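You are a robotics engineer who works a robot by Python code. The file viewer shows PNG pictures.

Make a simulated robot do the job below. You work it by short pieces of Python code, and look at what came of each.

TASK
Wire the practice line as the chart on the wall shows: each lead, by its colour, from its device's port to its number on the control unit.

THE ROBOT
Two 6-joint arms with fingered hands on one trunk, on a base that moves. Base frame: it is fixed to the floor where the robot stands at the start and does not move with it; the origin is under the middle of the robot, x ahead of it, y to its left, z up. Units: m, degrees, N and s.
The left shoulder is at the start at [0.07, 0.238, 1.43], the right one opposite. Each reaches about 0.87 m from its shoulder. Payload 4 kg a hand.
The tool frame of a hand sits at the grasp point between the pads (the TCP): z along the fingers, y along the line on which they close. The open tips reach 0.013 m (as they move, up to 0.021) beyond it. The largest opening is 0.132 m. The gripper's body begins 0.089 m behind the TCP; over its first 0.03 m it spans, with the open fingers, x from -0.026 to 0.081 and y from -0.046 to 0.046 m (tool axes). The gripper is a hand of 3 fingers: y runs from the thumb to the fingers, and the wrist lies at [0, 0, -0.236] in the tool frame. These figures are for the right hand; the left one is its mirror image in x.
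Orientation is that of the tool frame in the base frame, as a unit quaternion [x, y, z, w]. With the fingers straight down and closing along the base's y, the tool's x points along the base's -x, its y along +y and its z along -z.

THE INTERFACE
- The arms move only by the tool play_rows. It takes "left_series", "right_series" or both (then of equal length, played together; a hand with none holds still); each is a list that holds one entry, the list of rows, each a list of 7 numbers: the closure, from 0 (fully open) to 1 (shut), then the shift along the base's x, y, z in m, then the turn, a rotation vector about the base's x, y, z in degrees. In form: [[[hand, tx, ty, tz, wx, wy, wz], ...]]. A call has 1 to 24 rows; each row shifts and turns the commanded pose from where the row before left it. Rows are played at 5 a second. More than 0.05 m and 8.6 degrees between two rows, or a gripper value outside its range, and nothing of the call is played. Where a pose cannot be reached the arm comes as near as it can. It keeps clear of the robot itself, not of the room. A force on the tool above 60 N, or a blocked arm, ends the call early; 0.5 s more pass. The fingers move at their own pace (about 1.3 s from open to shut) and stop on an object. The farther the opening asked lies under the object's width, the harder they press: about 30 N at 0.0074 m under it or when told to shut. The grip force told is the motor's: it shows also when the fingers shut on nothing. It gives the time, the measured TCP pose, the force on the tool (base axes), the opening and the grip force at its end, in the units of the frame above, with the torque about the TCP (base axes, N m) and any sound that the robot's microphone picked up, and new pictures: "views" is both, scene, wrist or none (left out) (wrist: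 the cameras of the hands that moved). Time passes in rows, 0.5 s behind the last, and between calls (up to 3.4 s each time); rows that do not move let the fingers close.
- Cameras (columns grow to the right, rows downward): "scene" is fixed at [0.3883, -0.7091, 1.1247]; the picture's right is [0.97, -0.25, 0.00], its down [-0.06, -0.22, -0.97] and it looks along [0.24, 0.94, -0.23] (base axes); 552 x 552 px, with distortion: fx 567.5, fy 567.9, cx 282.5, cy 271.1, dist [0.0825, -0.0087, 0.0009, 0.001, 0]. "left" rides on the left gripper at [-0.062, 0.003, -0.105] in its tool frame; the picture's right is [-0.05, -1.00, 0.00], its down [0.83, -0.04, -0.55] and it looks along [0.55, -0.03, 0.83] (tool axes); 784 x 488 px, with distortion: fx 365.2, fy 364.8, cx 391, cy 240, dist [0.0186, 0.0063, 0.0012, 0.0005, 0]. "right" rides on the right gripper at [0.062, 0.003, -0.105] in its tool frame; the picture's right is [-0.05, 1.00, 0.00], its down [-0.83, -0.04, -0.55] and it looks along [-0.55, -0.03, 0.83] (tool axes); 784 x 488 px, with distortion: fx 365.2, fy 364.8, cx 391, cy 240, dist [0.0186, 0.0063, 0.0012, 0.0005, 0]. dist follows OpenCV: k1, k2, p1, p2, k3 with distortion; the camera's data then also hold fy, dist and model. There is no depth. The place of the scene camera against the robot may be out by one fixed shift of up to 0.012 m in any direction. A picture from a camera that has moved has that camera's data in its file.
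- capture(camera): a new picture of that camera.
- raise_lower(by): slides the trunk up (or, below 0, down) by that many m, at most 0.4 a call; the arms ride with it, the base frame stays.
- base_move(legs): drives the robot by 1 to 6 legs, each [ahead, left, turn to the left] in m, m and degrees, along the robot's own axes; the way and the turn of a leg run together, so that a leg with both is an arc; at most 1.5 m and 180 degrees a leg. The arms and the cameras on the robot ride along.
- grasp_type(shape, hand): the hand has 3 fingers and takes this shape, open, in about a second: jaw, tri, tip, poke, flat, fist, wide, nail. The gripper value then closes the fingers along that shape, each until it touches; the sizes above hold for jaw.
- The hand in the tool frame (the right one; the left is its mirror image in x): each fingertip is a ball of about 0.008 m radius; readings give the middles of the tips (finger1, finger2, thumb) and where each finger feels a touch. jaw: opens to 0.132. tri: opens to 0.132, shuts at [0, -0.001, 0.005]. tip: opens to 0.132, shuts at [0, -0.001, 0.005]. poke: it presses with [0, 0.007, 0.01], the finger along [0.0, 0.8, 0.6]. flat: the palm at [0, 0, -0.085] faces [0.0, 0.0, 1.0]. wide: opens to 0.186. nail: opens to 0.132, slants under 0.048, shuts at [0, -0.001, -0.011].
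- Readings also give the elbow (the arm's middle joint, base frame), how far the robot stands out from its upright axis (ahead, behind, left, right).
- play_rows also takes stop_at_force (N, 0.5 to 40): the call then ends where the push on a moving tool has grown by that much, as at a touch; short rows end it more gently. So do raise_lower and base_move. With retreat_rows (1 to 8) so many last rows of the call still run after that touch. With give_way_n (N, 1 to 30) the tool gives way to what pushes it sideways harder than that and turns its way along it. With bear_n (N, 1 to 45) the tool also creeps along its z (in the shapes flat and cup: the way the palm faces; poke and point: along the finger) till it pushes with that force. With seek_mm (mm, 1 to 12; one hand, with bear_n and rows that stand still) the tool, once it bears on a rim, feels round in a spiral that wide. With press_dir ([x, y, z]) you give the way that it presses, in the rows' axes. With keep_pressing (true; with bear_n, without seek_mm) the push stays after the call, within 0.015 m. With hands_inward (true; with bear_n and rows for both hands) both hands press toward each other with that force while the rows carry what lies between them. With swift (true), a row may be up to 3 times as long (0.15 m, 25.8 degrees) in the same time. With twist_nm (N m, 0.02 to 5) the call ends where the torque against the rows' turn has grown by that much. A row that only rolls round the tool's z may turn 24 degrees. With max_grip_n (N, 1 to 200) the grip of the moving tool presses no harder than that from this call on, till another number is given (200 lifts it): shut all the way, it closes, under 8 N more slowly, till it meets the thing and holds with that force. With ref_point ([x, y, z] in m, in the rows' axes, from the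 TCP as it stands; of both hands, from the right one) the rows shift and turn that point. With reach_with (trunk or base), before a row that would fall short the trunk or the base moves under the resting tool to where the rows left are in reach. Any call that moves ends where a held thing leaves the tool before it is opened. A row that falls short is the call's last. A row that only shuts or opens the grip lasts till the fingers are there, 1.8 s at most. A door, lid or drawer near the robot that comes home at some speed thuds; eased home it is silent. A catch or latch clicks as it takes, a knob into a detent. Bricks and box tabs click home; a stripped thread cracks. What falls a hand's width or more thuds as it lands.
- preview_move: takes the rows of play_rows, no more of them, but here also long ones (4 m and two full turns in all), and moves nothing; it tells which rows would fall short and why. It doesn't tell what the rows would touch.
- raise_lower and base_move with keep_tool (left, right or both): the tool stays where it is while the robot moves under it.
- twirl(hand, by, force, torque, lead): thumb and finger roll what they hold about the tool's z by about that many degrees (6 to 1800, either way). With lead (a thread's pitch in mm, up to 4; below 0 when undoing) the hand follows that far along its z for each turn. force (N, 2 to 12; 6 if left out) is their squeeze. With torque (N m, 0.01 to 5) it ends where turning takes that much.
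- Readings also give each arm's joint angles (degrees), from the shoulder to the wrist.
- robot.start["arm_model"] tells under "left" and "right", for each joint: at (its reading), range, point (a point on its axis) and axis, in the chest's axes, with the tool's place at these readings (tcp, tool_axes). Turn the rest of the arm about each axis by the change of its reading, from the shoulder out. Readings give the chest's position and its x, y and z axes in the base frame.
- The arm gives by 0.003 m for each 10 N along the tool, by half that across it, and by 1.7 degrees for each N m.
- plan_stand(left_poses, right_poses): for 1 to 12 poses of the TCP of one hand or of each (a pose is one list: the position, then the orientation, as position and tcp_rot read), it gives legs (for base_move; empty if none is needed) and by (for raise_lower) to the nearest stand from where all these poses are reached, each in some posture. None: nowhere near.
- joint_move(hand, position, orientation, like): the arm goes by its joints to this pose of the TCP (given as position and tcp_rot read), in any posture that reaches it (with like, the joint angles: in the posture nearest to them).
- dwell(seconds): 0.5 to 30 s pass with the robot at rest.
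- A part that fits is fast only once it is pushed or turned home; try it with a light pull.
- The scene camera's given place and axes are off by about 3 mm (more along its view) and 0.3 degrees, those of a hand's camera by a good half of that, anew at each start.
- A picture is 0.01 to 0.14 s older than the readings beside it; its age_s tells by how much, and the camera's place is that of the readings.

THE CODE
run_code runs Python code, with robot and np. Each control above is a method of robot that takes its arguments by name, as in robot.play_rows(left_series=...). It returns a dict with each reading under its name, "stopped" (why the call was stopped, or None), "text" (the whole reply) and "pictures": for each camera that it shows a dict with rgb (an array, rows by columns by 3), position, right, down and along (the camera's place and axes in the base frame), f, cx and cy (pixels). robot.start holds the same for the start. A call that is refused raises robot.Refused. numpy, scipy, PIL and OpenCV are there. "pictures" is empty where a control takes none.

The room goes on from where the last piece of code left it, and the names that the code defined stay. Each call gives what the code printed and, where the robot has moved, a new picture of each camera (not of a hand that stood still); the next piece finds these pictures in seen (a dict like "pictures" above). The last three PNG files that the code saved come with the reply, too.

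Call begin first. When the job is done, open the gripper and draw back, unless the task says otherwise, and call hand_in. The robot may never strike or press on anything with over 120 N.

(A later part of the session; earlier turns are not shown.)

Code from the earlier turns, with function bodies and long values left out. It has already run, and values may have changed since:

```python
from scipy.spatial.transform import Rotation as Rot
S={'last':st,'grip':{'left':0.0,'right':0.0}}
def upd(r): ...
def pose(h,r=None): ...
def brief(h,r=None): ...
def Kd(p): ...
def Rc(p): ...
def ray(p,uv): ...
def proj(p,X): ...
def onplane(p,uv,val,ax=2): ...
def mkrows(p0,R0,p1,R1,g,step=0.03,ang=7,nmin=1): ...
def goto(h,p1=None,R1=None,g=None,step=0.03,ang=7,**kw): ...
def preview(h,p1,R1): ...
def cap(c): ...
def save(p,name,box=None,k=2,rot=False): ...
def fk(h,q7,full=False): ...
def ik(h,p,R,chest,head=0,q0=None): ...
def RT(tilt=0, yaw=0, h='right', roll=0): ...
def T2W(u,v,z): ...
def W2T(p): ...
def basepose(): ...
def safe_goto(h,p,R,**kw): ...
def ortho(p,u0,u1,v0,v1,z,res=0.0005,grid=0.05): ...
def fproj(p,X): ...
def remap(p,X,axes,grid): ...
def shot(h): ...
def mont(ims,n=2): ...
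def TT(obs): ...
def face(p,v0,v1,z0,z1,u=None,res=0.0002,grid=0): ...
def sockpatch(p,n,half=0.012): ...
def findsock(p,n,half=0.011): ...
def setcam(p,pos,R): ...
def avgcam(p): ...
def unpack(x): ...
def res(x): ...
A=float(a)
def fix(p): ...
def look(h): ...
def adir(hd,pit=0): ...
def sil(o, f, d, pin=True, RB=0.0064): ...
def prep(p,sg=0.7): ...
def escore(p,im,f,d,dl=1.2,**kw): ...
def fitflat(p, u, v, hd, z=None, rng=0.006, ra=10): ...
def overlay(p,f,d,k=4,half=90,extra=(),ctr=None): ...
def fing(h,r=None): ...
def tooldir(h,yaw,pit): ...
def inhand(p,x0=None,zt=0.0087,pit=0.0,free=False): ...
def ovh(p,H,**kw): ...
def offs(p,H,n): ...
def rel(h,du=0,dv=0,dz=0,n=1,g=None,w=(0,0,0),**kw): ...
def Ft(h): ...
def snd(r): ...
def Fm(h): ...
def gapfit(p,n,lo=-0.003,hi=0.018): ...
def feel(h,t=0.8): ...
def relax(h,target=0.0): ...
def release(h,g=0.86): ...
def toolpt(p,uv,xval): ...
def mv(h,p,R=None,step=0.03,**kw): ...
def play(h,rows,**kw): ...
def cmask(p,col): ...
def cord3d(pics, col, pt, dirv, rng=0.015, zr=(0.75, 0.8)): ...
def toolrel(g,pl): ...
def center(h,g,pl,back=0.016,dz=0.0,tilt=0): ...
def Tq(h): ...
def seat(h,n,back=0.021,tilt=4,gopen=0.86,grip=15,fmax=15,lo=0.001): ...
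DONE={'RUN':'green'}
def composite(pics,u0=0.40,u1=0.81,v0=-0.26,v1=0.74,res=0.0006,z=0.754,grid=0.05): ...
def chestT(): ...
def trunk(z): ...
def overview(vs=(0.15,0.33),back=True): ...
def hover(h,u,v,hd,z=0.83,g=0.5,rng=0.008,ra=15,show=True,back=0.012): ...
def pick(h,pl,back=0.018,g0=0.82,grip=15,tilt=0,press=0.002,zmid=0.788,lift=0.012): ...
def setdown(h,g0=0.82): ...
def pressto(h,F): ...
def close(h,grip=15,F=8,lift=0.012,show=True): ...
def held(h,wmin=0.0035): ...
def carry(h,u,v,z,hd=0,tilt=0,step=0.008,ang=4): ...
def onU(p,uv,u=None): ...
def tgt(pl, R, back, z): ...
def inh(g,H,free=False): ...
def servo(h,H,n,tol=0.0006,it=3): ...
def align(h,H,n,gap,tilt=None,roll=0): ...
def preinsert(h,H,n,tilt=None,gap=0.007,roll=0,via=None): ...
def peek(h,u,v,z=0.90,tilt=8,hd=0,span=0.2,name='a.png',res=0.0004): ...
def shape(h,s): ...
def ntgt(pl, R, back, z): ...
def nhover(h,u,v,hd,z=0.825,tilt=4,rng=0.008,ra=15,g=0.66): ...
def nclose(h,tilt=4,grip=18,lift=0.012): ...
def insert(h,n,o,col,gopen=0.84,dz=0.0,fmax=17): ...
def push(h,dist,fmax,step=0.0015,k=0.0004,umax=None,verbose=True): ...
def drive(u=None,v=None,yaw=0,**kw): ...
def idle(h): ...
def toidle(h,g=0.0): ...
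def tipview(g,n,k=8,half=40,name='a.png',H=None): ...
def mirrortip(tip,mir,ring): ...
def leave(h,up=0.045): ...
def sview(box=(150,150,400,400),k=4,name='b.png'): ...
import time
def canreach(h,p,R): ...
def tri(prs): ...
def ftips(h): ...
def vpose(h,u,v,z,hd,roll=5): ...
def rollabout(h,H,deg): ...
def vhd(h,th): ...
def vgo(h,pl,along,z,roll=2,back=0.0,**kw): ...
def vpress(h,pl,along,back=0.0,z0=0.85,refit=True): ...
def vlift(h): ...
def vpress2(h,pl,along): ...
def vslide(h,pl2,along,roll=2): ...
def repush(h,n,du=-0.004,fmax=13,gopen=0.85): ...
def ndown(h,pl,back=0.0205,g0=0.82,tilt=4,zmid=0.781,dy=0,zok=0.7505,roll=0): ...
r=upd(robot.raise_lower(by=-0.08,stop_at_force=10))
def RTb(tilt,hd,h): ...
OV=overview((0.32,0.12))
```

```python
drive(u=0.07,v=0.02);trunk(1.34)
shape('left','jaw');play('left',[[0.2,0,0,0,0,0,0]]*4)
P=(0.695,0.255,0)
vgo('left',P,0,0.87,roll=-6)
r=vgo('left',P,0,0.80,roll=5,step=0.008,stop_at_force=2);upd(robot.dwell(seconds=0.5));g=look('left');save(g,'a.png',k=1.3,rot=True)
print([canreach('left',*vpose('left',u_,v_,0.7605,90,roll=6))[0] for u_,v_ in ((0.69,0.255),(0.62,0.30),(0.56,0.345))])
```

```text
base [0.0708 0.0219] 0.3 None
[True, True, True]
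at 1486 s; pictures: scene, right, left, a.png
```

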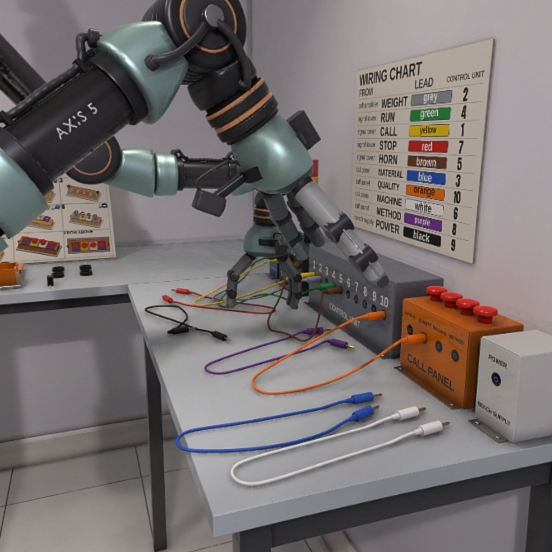

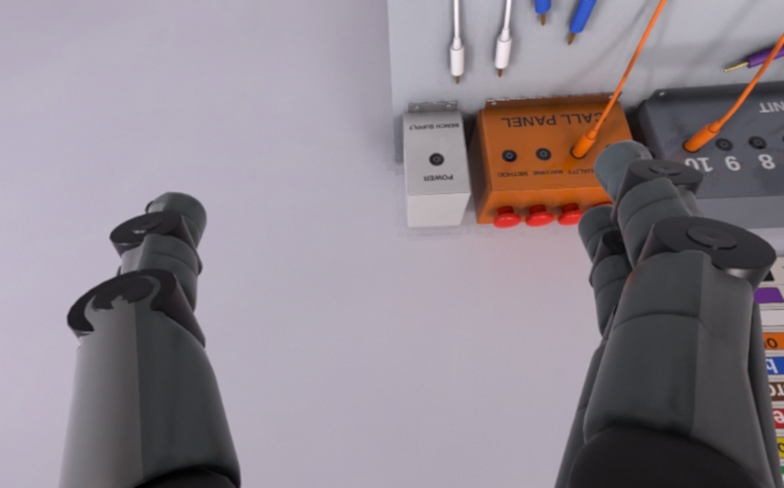

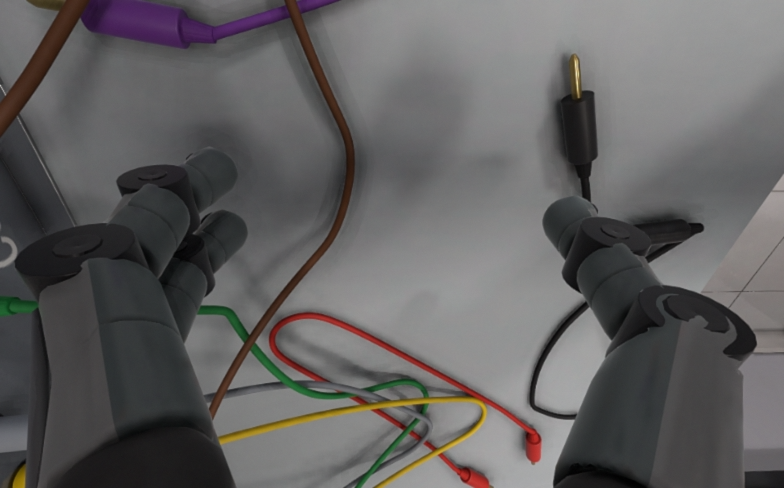

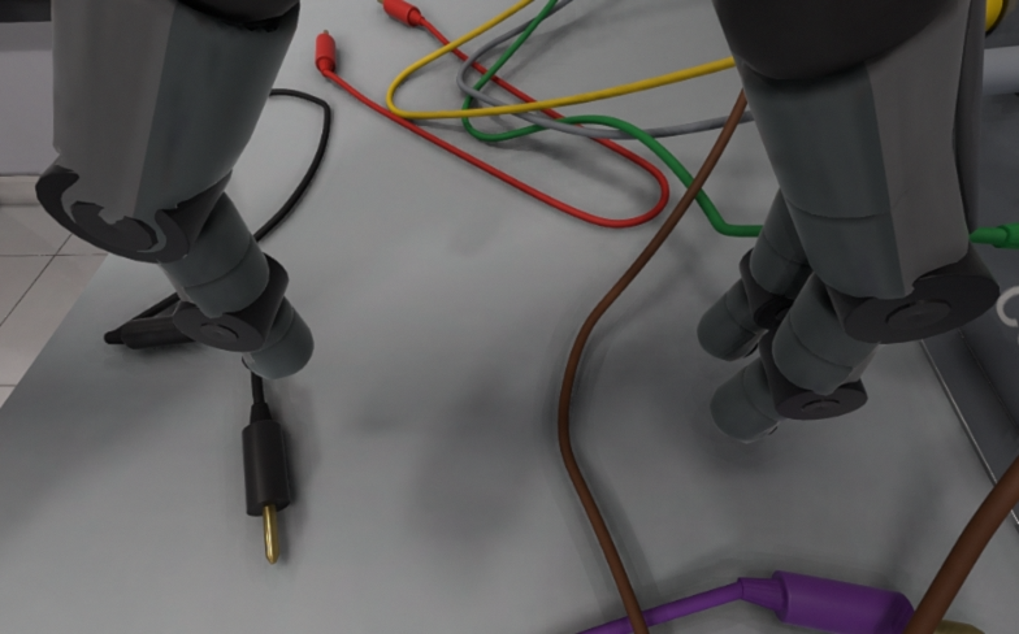

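```python
vgo('left',(0.69,0.255,0),0,0.7595,roll=7.5,step=0.005,stop_at_force=2)
vgo('left',(0.62,0.295,0),0,0.7595,roll=7.5,step=0.006,stop_at_force=3);upd(robot.dwell(seconds=0.5));g1=look('left');print(Fm('left'))
vgo('left',(0.565,0.35,0),0,0.7595,roll=7.5,step=0.006,stop_at_force=3);upd(robot.dwell(seconds=0.5));print(Fm('left'))
rel('left',du=0.02,dz=0.004,n=4);rel('left',du=0.005,dz=0.06,n=5);upd(robot.dwell(seconds=0.5));g=look('left')
save(np.vstack([g1['rgb'][::-1,::-1],g['rgb'][::-1,::-1]]),'a.png',k=1)
toidle('left');sview((130,220,400,420),k=4)
```

```text
[0.  0.1 0.3]
[1.7 0.7 0.2]
at 1503 s; pictures: scene, left, a.png, b.png
```

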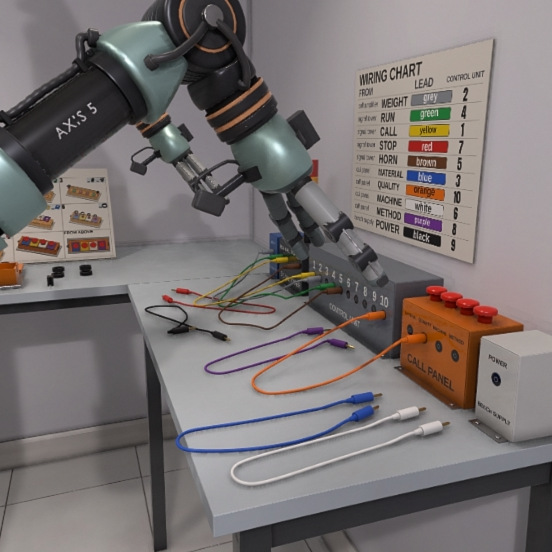

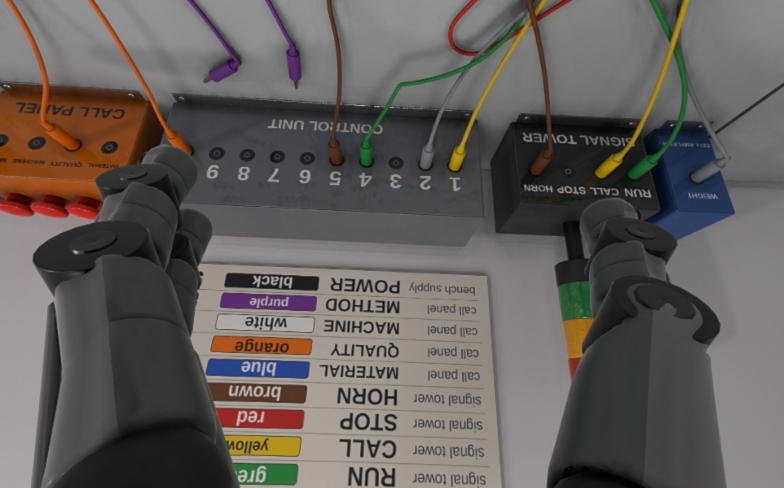

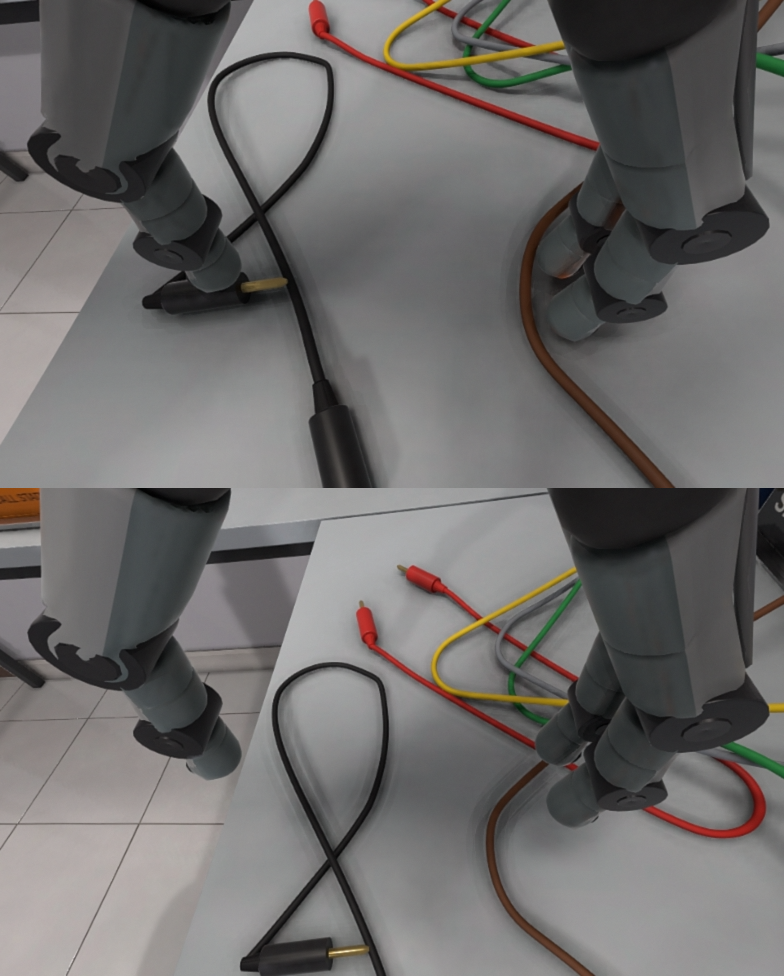

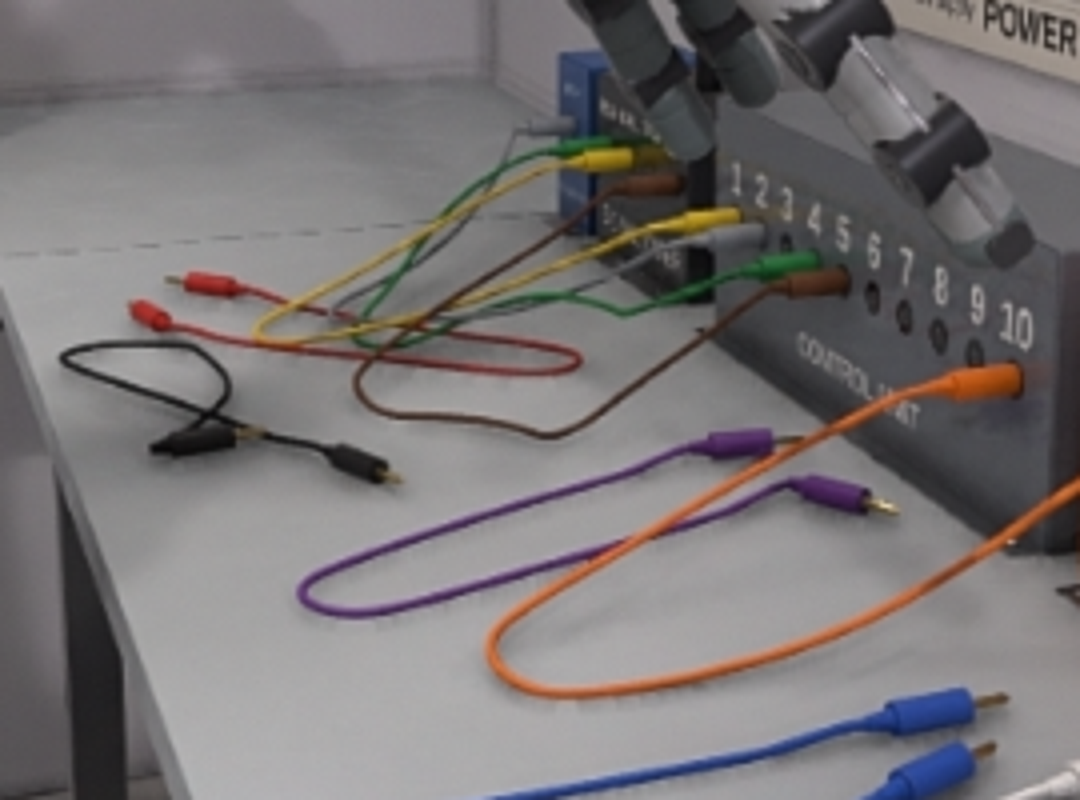

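```python
print(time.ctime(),basepose(),chestT(),DONE)
drive(u=0.16,v=0.17);trunk(1.32)
shape('right','nail');mv('right',T2W(0.66,-0.08,0.88),RT(6,A+8,'right'),g=0.66)
g,pl=nhover('right',0.677,-0.077,8,rng=0.008,ra=15)
assert pl[3]>0.3
pl=ndown('right',pl,back=0.021,g0=0.84)
HR=nclose('right');g=look('right');save(g,'b.png',k=1.2,rot=True)
```

```text
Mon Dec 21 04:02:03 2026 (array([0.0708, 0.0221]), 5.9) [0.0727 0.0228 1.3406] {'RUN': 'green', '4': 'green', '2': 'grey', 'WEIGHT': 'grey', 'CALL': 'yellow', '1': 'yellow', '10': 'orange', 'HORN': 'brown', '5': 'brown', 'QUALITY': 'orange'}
base [0.1602 0.1724] 0.3 None
plug [ 0.6756 -0.0803  2.6377  0.507 ]
mid front 18.6 lat@tcp 0.3 z 18.0 yaw -0.2 0.48
touch stop stopped in row 10 
down z 0.7540 front 19.3 lat@tcp 0.6 z -0.7 yaw 0.3 [ 0.4 -0.   1.2] [-0.06 -0.01 -0.01] 0.47
  w 0.0206 gf 0.1 tips [[0.0121, 0.0184, -0.0118], [-0.0116, 0.0181, -0.0108], [-0.0003, -0.0201, -0.0116]] touch [None, None, [0.0027, -0.0395, -0.0082]]
Traceback (most recent call last):
  File "code161", line 6, in <module>
    pl=ndown('right',pl,back=0.021,g0=0.84)
  File "code144", line 12, in ndown
    d=adir(pl[2]);save(overlay(g,T2W(pl[0],pl[1],ZP)+0.015*d,d,k=3,half=130),'a.png',k=1);fing(h);raise RuntimeError('stopped high')
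                                                                                                  ^^^^^^^^^^^^^^^^^^^^^^^^^^^^^^^^^^
RuntimeError: stopped high
at 1518 s; pictures: scene, right, left, a.png
```

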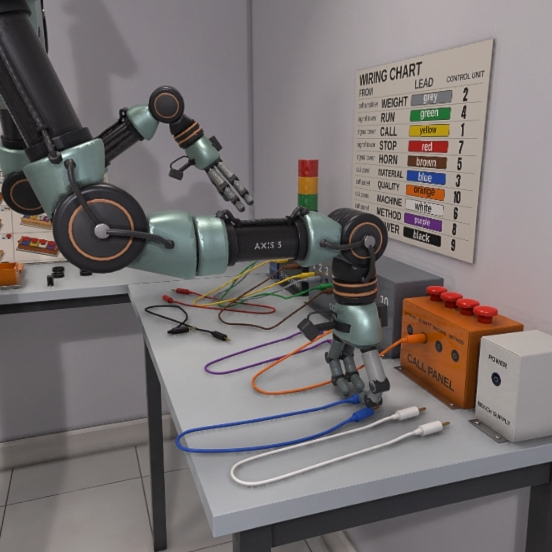

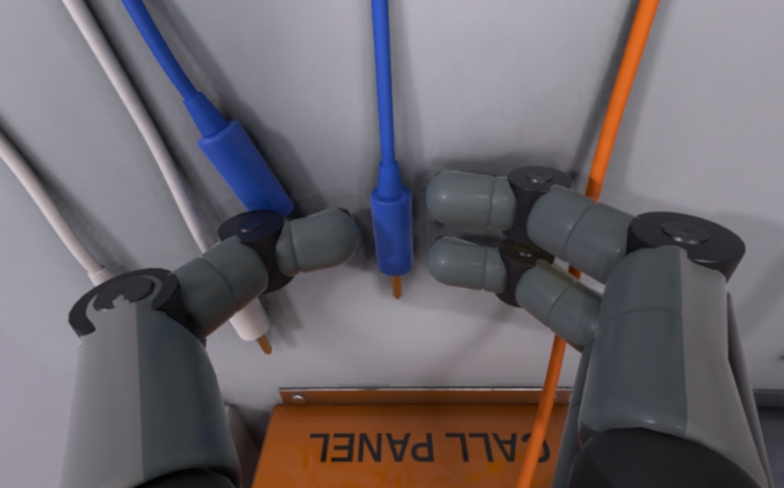

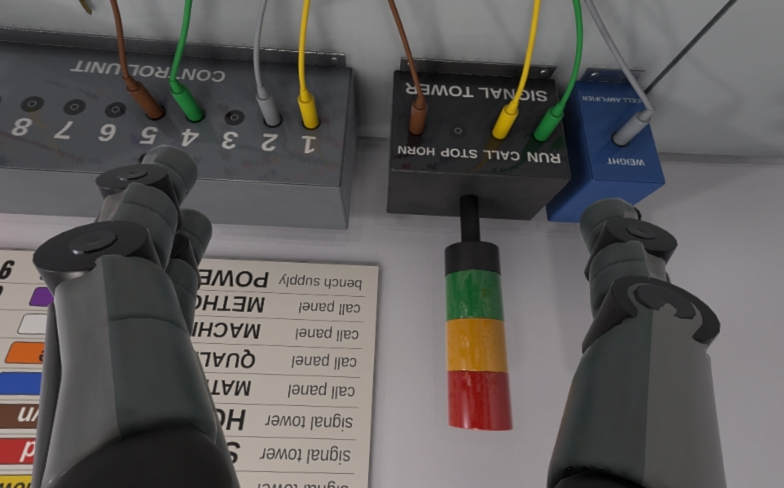

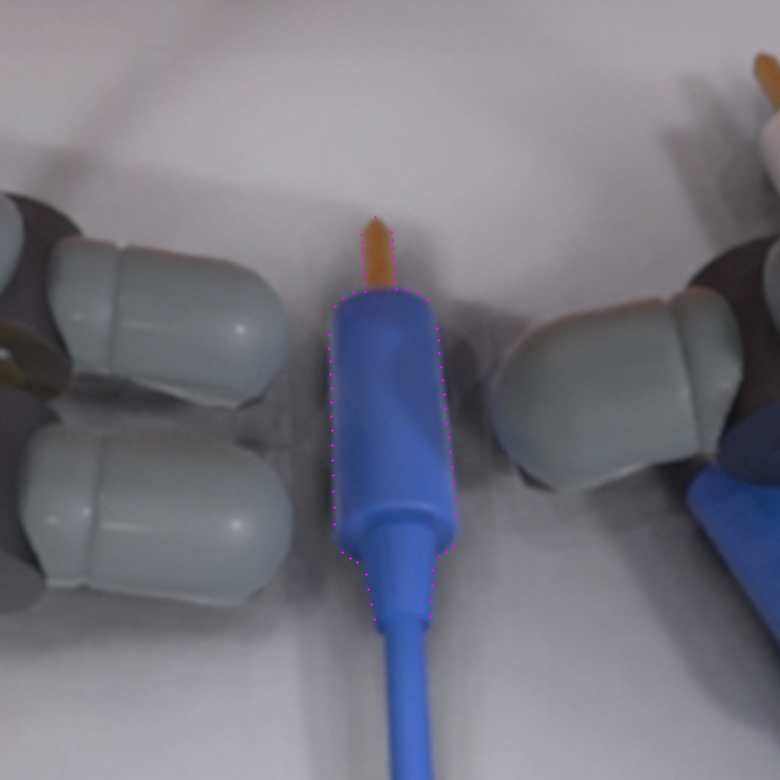

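```python
def rollhere(h,hd,deg,zt=-0.004):
    p,R=pose(h);w=adir(hd)*deg;n=int(np.ceil(abs(deg)/2.5))
    play(h,[[S['grip'][h],0,0,0,*map(float,w/n)]]*n,ref_point=[float(x) for x in R.apply([0,0,zt])])
rollhere('right',2.6,-9)
rel('right',dz=-0.005,n=4,stop_at_force=3);upd(robot.dwell(seconds=0.5));g=look('right');pl=fitflat(g,0.6756,-0.0803,2.6,rng=0.003,ra=5);print(W2T(g['tp']),toolrel(g,pl),Fm('right'));fing('right')
HR=nclose('right');g=look('right');save(g,'b.png',k=1.2,rot=True)
```

```text
[ 0.6715 -0.0803  0.7497] front 20.0 lat@tcp 0.2 z -5.2 yaw 0.3 [0.8 0.2 1.3]
  w 0.0212 gf 0.0 tips [[0.0121, 0.0184, -0.0118], [-0.0116, 0.0181, -0.0108], [0.0004, -0.0189, -0.0118]] touch [[0.015, 0.0213, -0.0039], None, None]
press 4.1 [0.2 0.1 2.2] zt -0.0064 gf 17.7
  w 0.0059 gf 18.4 tips [[0.0118, 0.0104, -0.0114], [-0.0121, 0.0105, -0.0108], [0.0005, -0.0117, -0.0131]] touch [[0.0087, 0.0047, -0.0062], [-0.0113, 0.0044, -0.0071], [-0.0008, -0.0059, -0.008]]
inhand [18.8235 -0.5677 -2.531 ] 0.41 free [23.4652 -0.9049 -2.2797 -2.8097 -1.4869] 0.43
at 1526 s; pictures: scene, right, a.png, b.png
```

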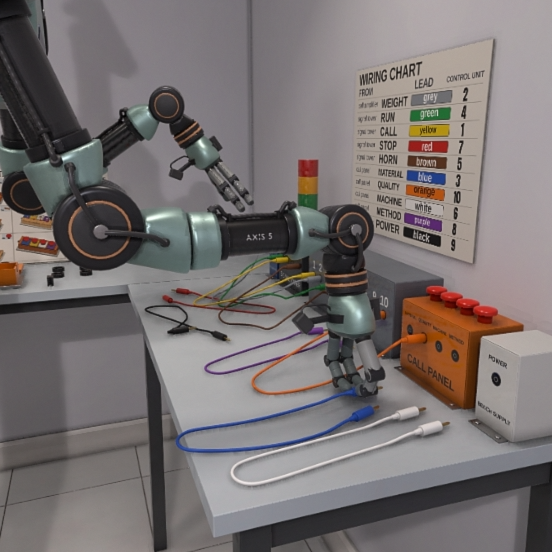

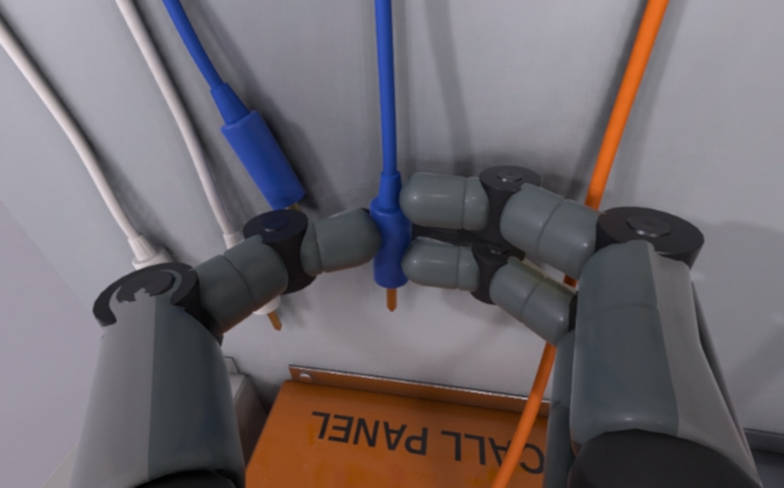

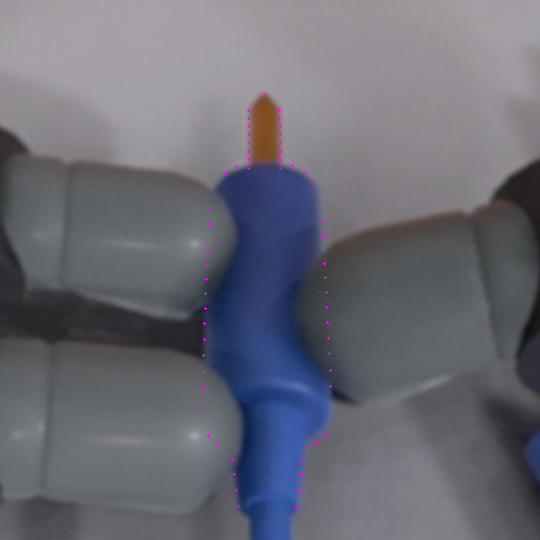

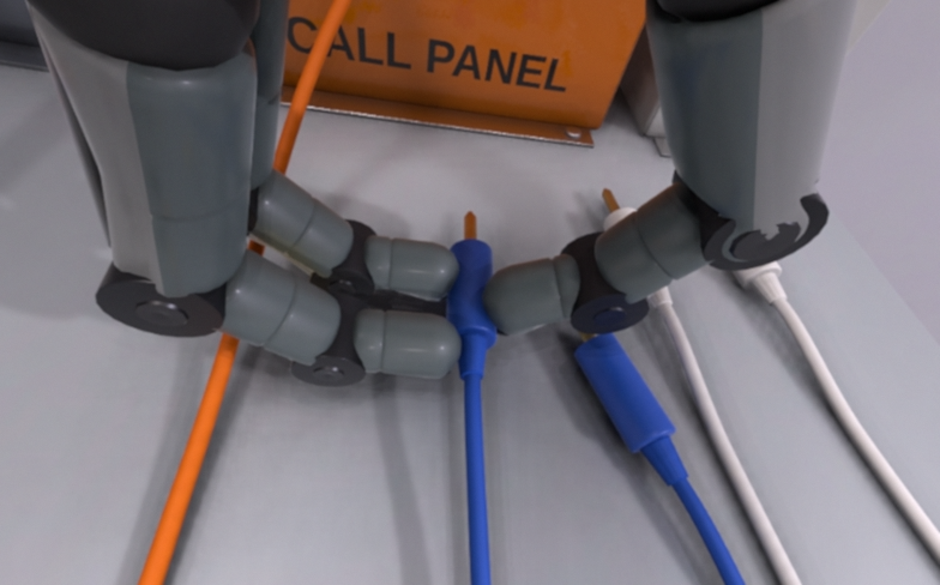

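```python
HR['zt']=-0.0055;HR['pit']=-3
rel('right',dv=-0.008,dz=0.085,n=12);held('right')
carry('right',0.70,-0.015,0.855,hd=0,tilt=4,step=0.008)
HR,o=preinsert('right',HR,'MATERIAL',gap=0.008,tilt=3.5,roll=-3,via=(-0.004,0,0.025))
g=look('right');tipview(g,'MATERIAL',H=HR,name='c.png')
```

```text
carry [-0.4  0.3  0.5] 0.0054;socket-tip mm (u,v,z) [6.95 0.94 0.07] ring [ 0.83 -0.42  0.93] yaw -0.1 pitch 0.5
socket-tip mm (u,v,z) [6.21 0.14 0.81] ring [0.45 0.9  0.91] yaw -0.0 pitch 0.5
socket-tip mm (u,v,z) [ 7.26  0.22 -0.78] ring [ 0.19 -0.72  0.94] yaw -0.1 pitch 0.5
socket-tip mm (u,v,z) [ 7.22  0.23 -0.83] ring [ 0.18 -0.66  0.93] yaw -0.1 pitch 0.5
[21.4157 -1.1572 -2.454 ] 0.42 free [22.2821 -1.2132 -2.447  -4.464  -3.3041] 0.43 [-0.1 -0.1 -0. ]
  w 0.0054 gf 17.8 tips [[0.0118, 0.0104, -0.0114], [-0.0121, 0.0105, -0.0108], [-0.0001, -0.0128, -0.0123]] touch [[0.0075, 0.0048, -0.0059], [-0.0107, 0.0041, -0.0059], [-0.0008, -0.0066, -0.0087]]
at 1538 s; pictures: scene, right, a.png, c.png
```

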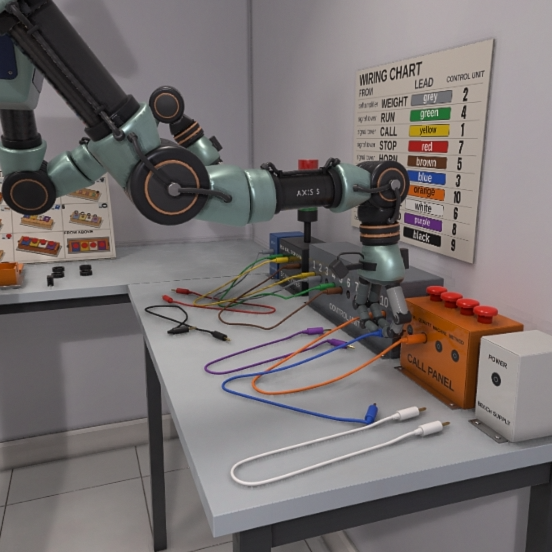

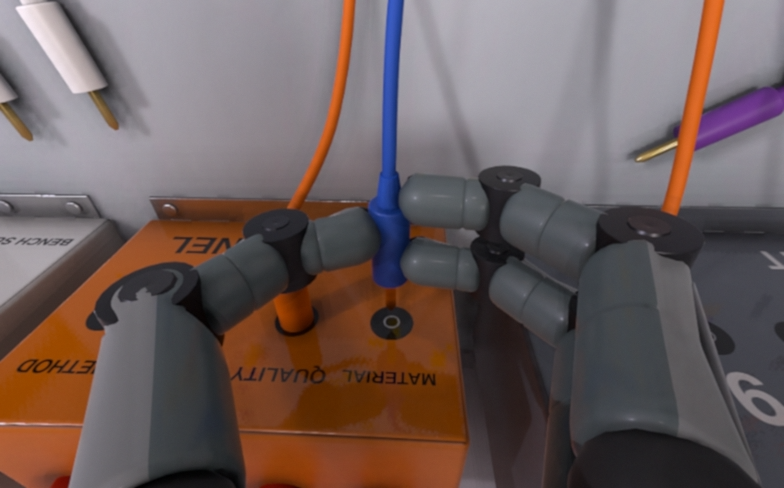

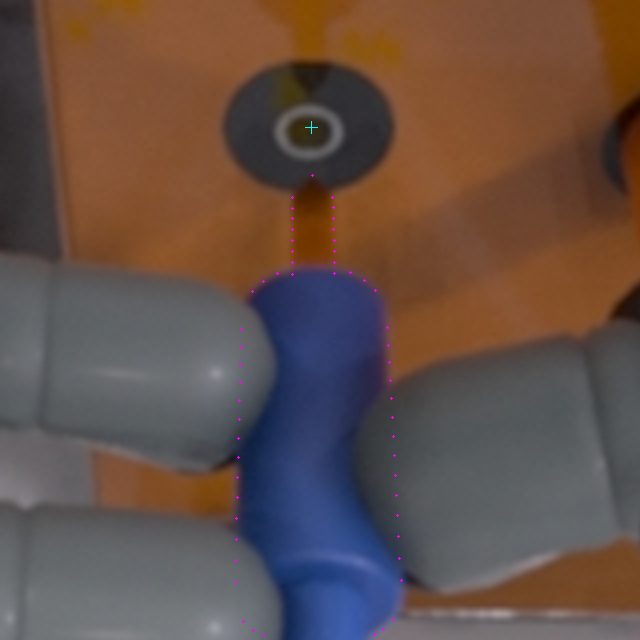

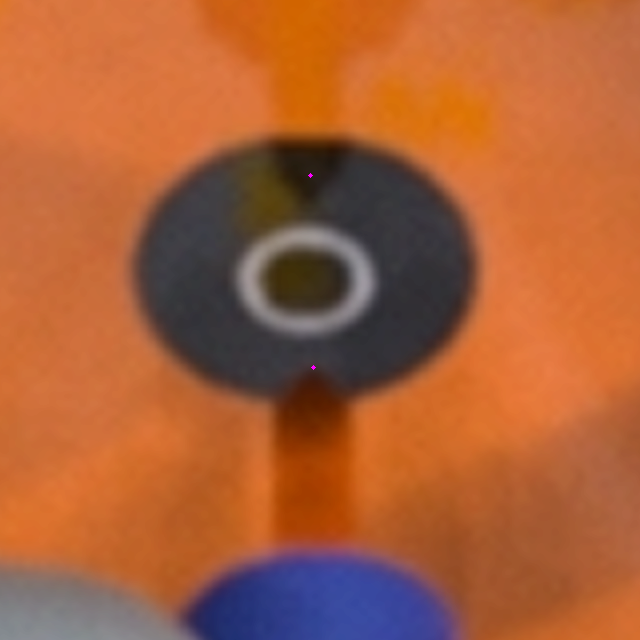

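```python
def push(h,dist,fmax,step=0.0015,k=0.0004,umax=None,verbose=True,fh=13.5):
    snap=False;f=np.zeros(3);done=0;log=[];after=0
    for i in range(int(np.ceil(dist/step))+10):
        side=np.hypot(f[1],f[2]);du=step if side<1.5 else 0.0005
        d=T2W(du,np.clip(k*f[1],-0.001,0.001) if abs(f[1])>0.4 else 0,np.clip(k*f[2],-0.001,0.001) if abs(f[2])>0.4 else 0)
        g_=S['grip'][h]
        r=play(h,[[g_,*map(float,d),0,0,0]]+[[g_,0,0,0,0,0,0]]*3);done+=du
        f=Fm(h);u=W2T(pose(h)[0])[0];log.append('%.1f:%.0f,%.0f,%.0f'%(u*1e3,*f))
        if snap: after+=1
        if r.get('heard')=='snap': snap=True;log.append('SNAP')
        if np.abs(Tq(h)).max()>0.42: log.append('TORQUE');break
        if f[0]<-fmax or (done>=dist and not snap) or (umax and u>umax) or (snap and ((f[0]<-fh and after>=2) or after>=6)):break
    if verbose: print('  ',' '.join(log),'T',Tq(h))
    return snap
o=mirrortip((314,370),(310,205),(306,280))
ok=insert('right','MATERIAL',o,'blue',gopen=0.86,dz=o[2]*0.5,fmax=22);print(ok,DONE)
```

```text
socket-tip [6.19 0.31 0.33]
   755.5:-0,-0,-0 756.9:0,-0,-0 759.4:0,0,-0 760.6:0,0,-0 762.3:-1,0,0 763.8:-2,1,0 T [-0.02 -0.01  0.  ]
HEARD snap
   762.8:-3,1,2 763.3:-4,0,1 764.8:-4,0,-0 766.2:-3,1,0 767.6:-4,0,1 768.6:-4,0,-1 769.0:-5,1,1 770.3:-8,0,0 770.5:-9,0,0 771.8:-12,0,1 772.2:-13,0,2 774.6:-11,0,-0 776.1:-11,1,-0 SNAP 776.5:-12,-0,-0 776.7:-16,-0,1 T [-0.1  -0.13 -0.06]
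final gap [-0.5395  1.9396  0.1622] 0.55
True {'RUN': 'green', '4': 'green', '2': 'grey', 'WEIGHT': 'grey', 'CALL': 'yellow', '1': 'yellow', '10': 'orange', 'HORN': 'brown', '5': 'brown', 'QUALITY': 'orange', 'MATERIAL': 'blue'}
at 1564 s; pictures: scene, right, a.png
```

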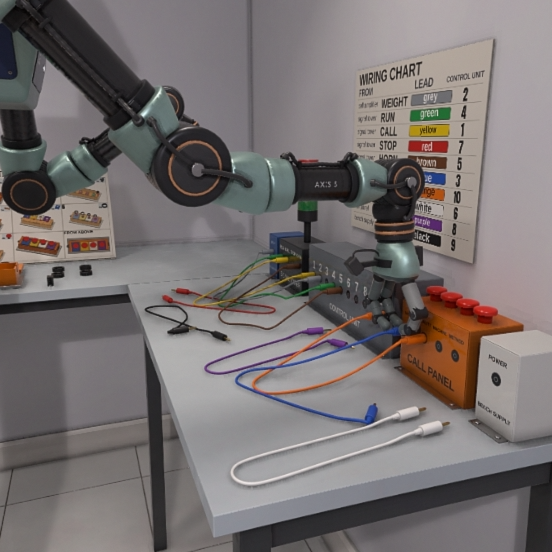

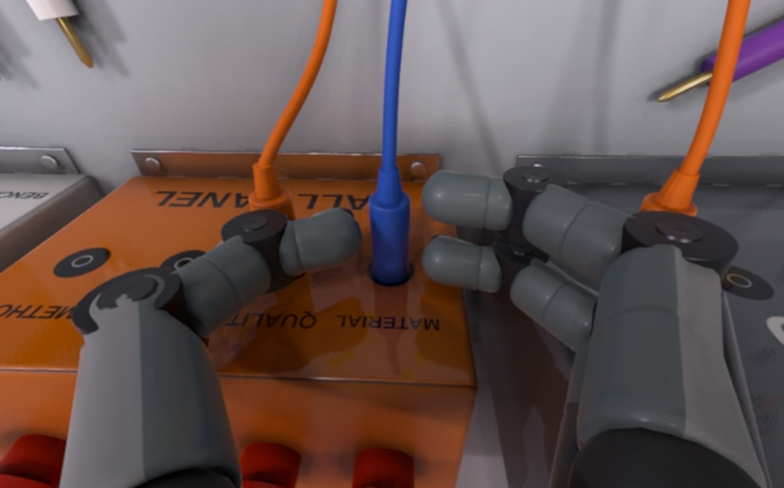

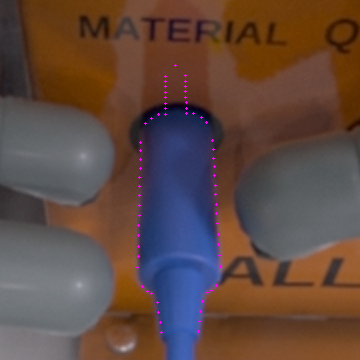

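```python
leave('right');rel('right',du=-0.05,dz=0.03,n=3)
mv('right',T2W(0.63,-0.10,0.87),RT(4,A+10,'right'),g=0.3);upd(robot.dwell(seconds=0.8))
g=look('right');save(ortho(g,0.56,0.80,-0.24,0.1,0.756,res=0.0003,grid=0.05),'a.png',k=1)
```

```text
at 1569 s; pictures: scene, right, a.png
```

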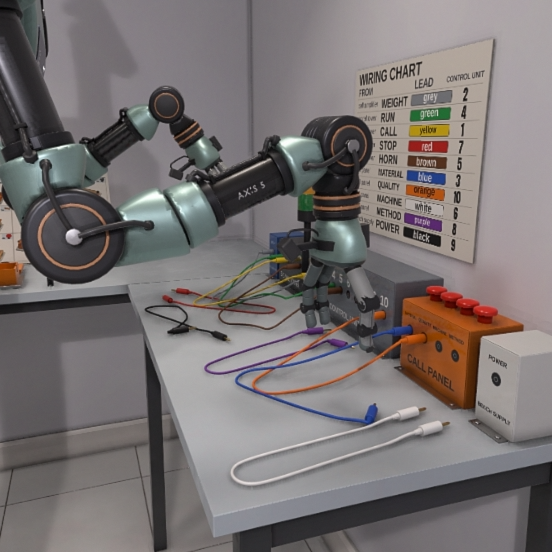

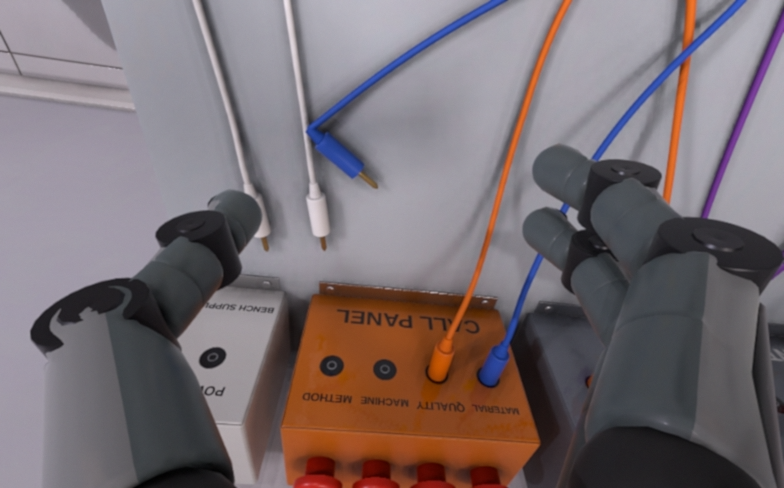

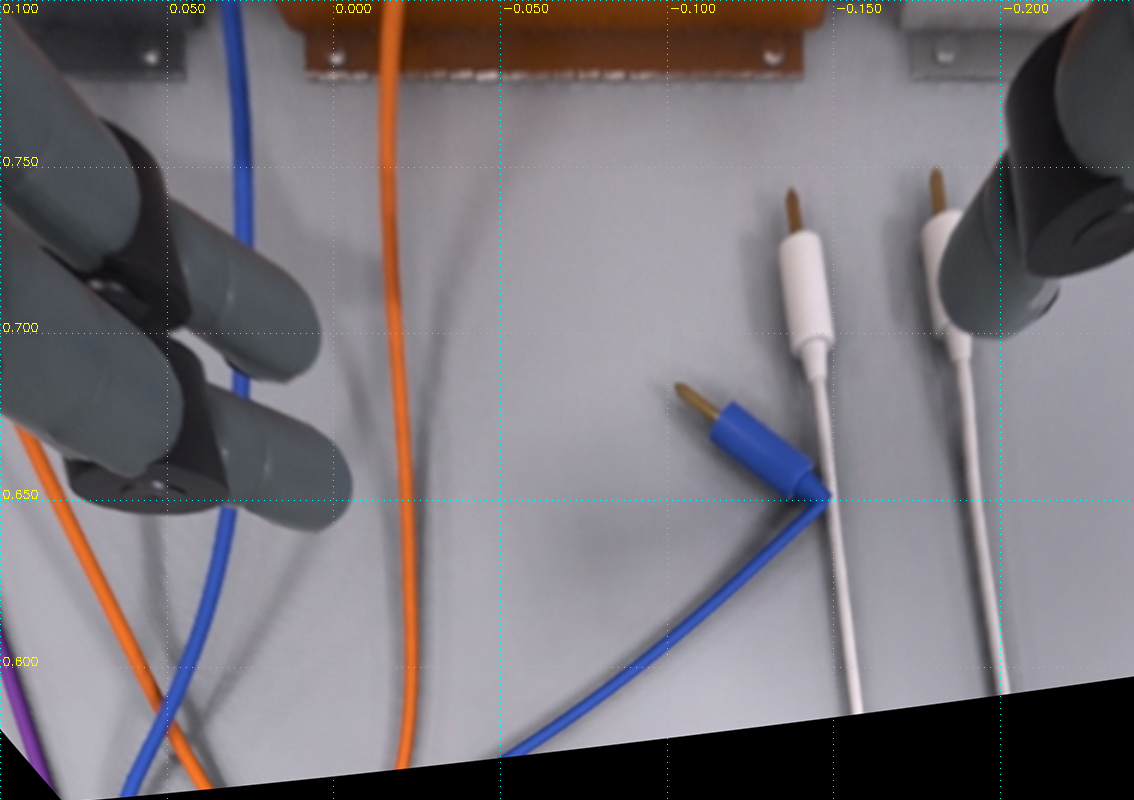

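```python
PB=fitflat(g,0.664,-0.128,53);print(np.round(PB,4))
vpress('right',PB,0.008)
vslide('right',(0.688,-0.103,45),0.008,roll=3)
vslide('right',(0.712,-0.083,30),0.008,roll=3)
upd(robot.dwell(seconds=1.0));vlift('right');upd(robot.dwell(seconds=2))
g=look('right');save(ortho(g,0.60,0.80,-0.2,0.05,0.756,res=0.0004,grid=0.05),'a.png',k=1)
```

```text
[ 0.6646 -0.1284 52.2858  0.5005]
touch stop stopped in row 10 
[ 0.6243 -0.1794  0.771 ] Fm [0.  0.  1.2] T [ 0.03 -0.05  0.01] gf 0.1 w 0.1317 []
press [-0.4 -0.1  2.2] tip z 0.7620 [[0.0061, 0.0743, 0.0099], [-0.0058, 0.0736, 0.01], None]
[-0.6 -0.4  2.4] [[0.006, 0.0733, 0.0097], [-0.0064, 0.0738, 0.0098], None]
[-1.5 -0.4  2.8] [[0.0051, 0.0755, 0.0096], [-0.0054, 0.0739, 0.0083], None]
at 1591 s; pictures: scene, right, a.png
```

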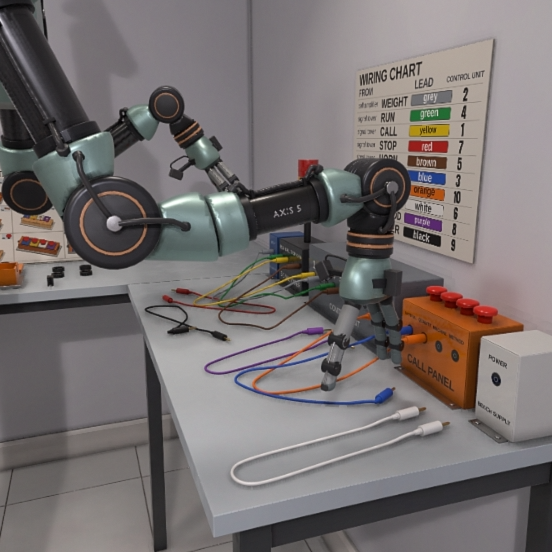

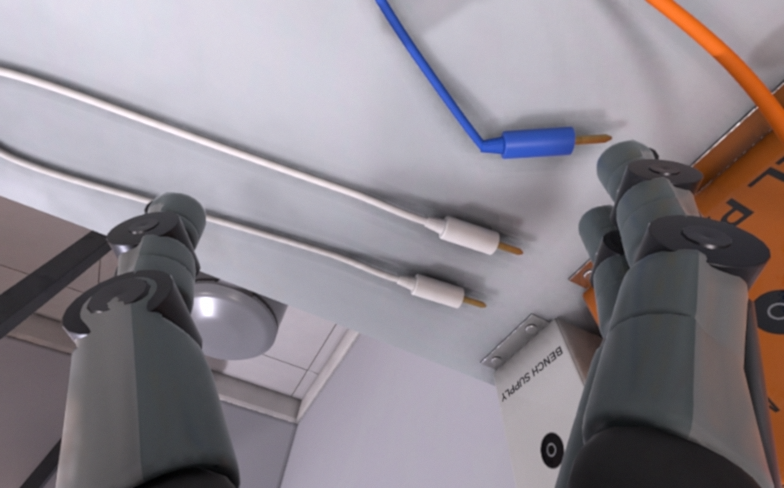

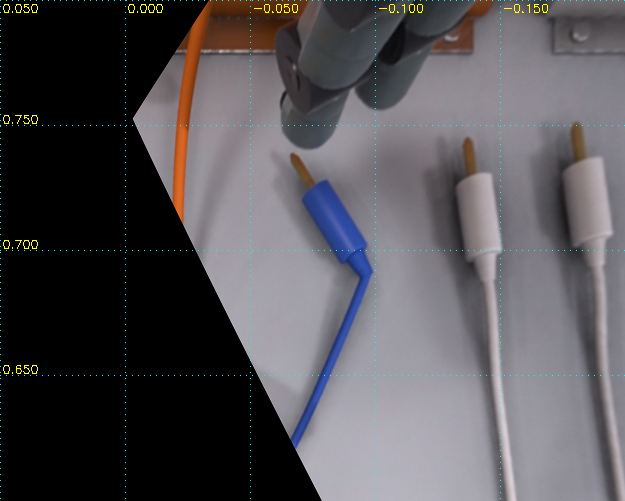

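```python
def nshallow(h,z=0.7503,tilt=3,grip=18,lift=0.012):
    upd(robot.dwell(seconds=0.5));f=Fm(h)[2];z0=W2T(pose(h)[0])[2]
    rel(h,dz=z-z0+max(f,0)*0.0004,n=2);upd(robot.dwell(seconds=0.5));z1=W2T(pose(h)[0])[2]
    if abs(z1-z)>0.0008: rel(h,dz=z-z1);upd(robot.dwell(seconds=0.5))
    play(h,[[1,0,0,0,0,0,0]]*3,max_grip_n=grip);upd(robot.dwell(seconds=0.5));print('closed z %.4f'%W2T(pose(h)[0])[2],Fm(h),'gf',S['last'][h+'_gripper_force'])
    rel(h,dz=lift,n=4);upd(robot.dwell(seconds=0.6));fing(h)
    g=look(h);H=inhand(g,zt=-0.005,pit=-tilt);H['zt']=-0.005;H['pit']=-tilt;Hf=inh(g,H,True)
    print('inhand',H['x'],round(H['sc'],2),'free',Hf['x'],round(Hf['sc'],2));save(ovh(g,H,k=3),'a.png',k=1)
    return H
PB=fitflat(g,0.711,-0.084,32);print(np.round(PB,4))
rel('right',dz=0.03,n=2)
mv('right',T2W(0.695,-0.095,0.86),RT(4,A+30,'right'),g=0.6)
g,pl=nhover('right',*PB[:3],z=0.835,rng=0.005,ra=10)
pl=ndown('right',pl,back=0.0225,tilt=3,g0=0.84)
HR=nshallow('right');g=look('right');save(g,'b.png',k=1.2,rot=True)
```

```text
[ 0.7108 -0.0837 31.851   0.5211]
plug [ 0.7086 -0.0827 31.7479  0.5187]
mid front 20.8 lat@tcp 0.1 z 15.4 yaw -0.0 0.49
touch stop stopped in row 13 
down z 0.7467 front 22.8 lat@tcp -0.4 z -8.1 yaw 0.2 [-0.1  0.2  0.2] [-0.01  0.05  0.  ] 0.48
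closed z 0.7504 [-0.2  0.2  1.2] gf 7.2
  w 0.0022 gf 17.9 tips [[0.0111, 0.0088, -0.0102], [-0.0116, 0.0101, -0.0101], [0.0, -0.0123, -0.0128]] touch [[0.0071, 0.0025, -0.0042], [-0.0075, 0.0054, -0.003], [-0.0011, -0.0067, -0.004]]
inhand [21.5895 -0.9164 -3.5565] 0.37 free [27.4113 -1.3899 -2.5541  2.7147 -0.4335] 0.39
at 1613 s; pictures: scene, right, a.png, b.png
```

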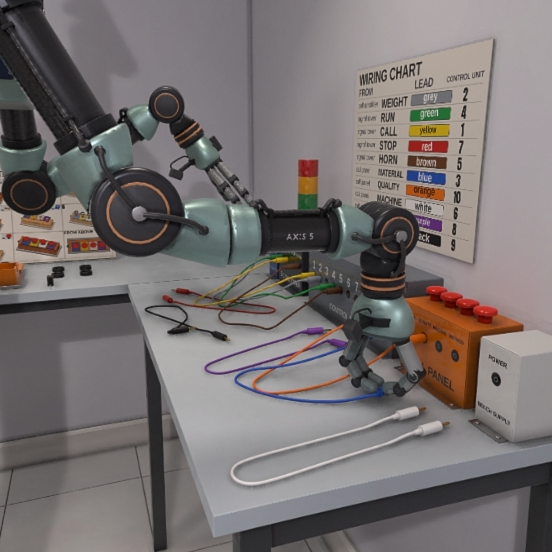

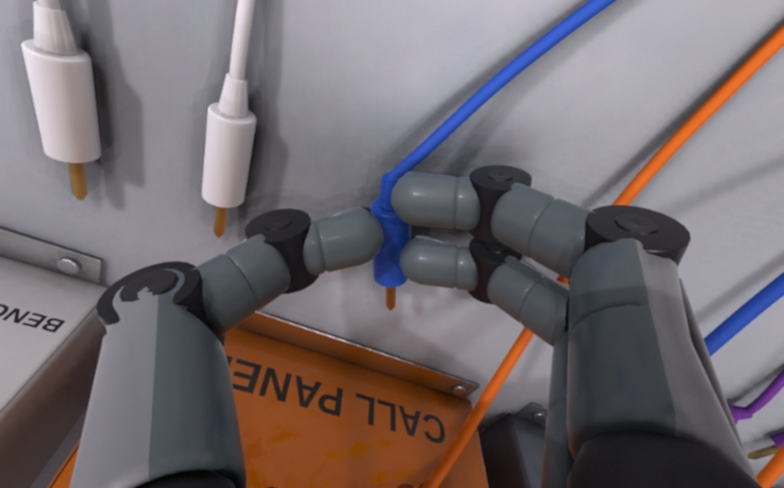

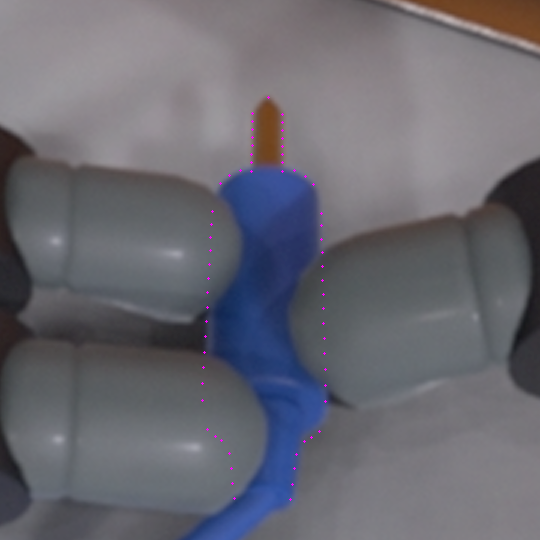

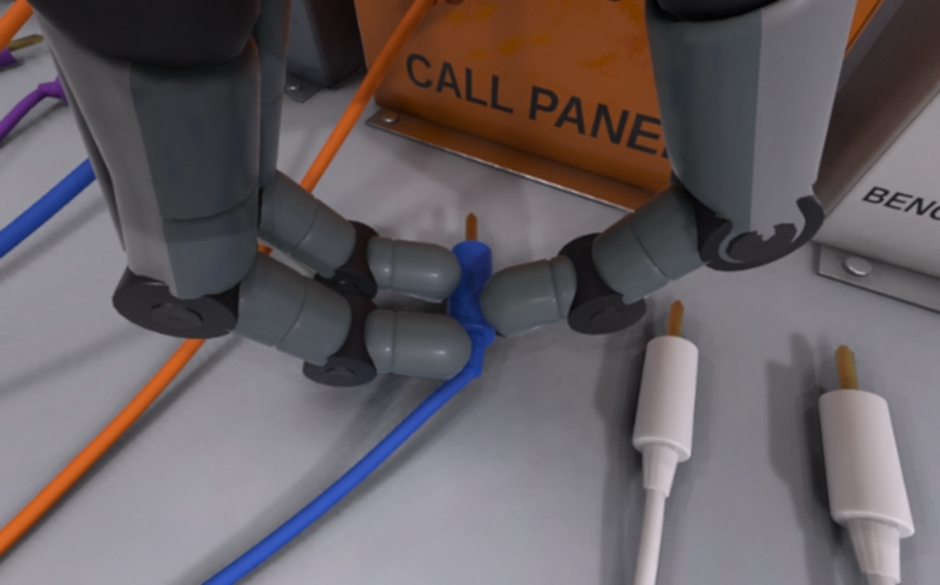

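```python
setdown('right',0.84);g=look('right');pl=fitflat(g,*pl[:3],rng=0.004,ra=8);print(toolrel(g,pl),np.round(pl,4),W2T(g['tp']))
R=RT(3,A+pl[2],'right');e=W2T(ntgt(pl,R,0.0215,0)-g['tp']);rel('right',e[0],e[1],0,n=2,w=(R*g['tR'].inv()).as_rotvec(degrees=True))
HR=nshallow('right',z=0.7483);g=look('right');save(g,'b.png',k=1.2,rot=True)
```

```text
touch stop stopped in row 7 (
front 23.8 lat@tcp 0.6 z -1.3 yaw -2.5 [ 0.71   -0.0825 29.2304  0.4877] [ 0.7026 -0.0872  0.7535]
closed z 0.7486 [ 0.3 -0.  -0.2] gf 17.9
  w 0.0062 gf 18.5 tips [[0.0121, 0.0096, -0.0102], [-0.0116, 0.0089, -0.0117], [-0.0005, -0.0125, -0.013]] touch [[0.0087, 0.0052, -0.0114], [-0.0108, 0.0055, -0.0115], [-0.0005, -0.0066, -0.0124]]
inhand [26.6337 -2.3846 -4.6777] 0.42 free [25.1216 -2.1803 -5.2477 -4.2256  1.2553] 0.44
at 1623 s; pictures: scene, right, a.png, b.png
```

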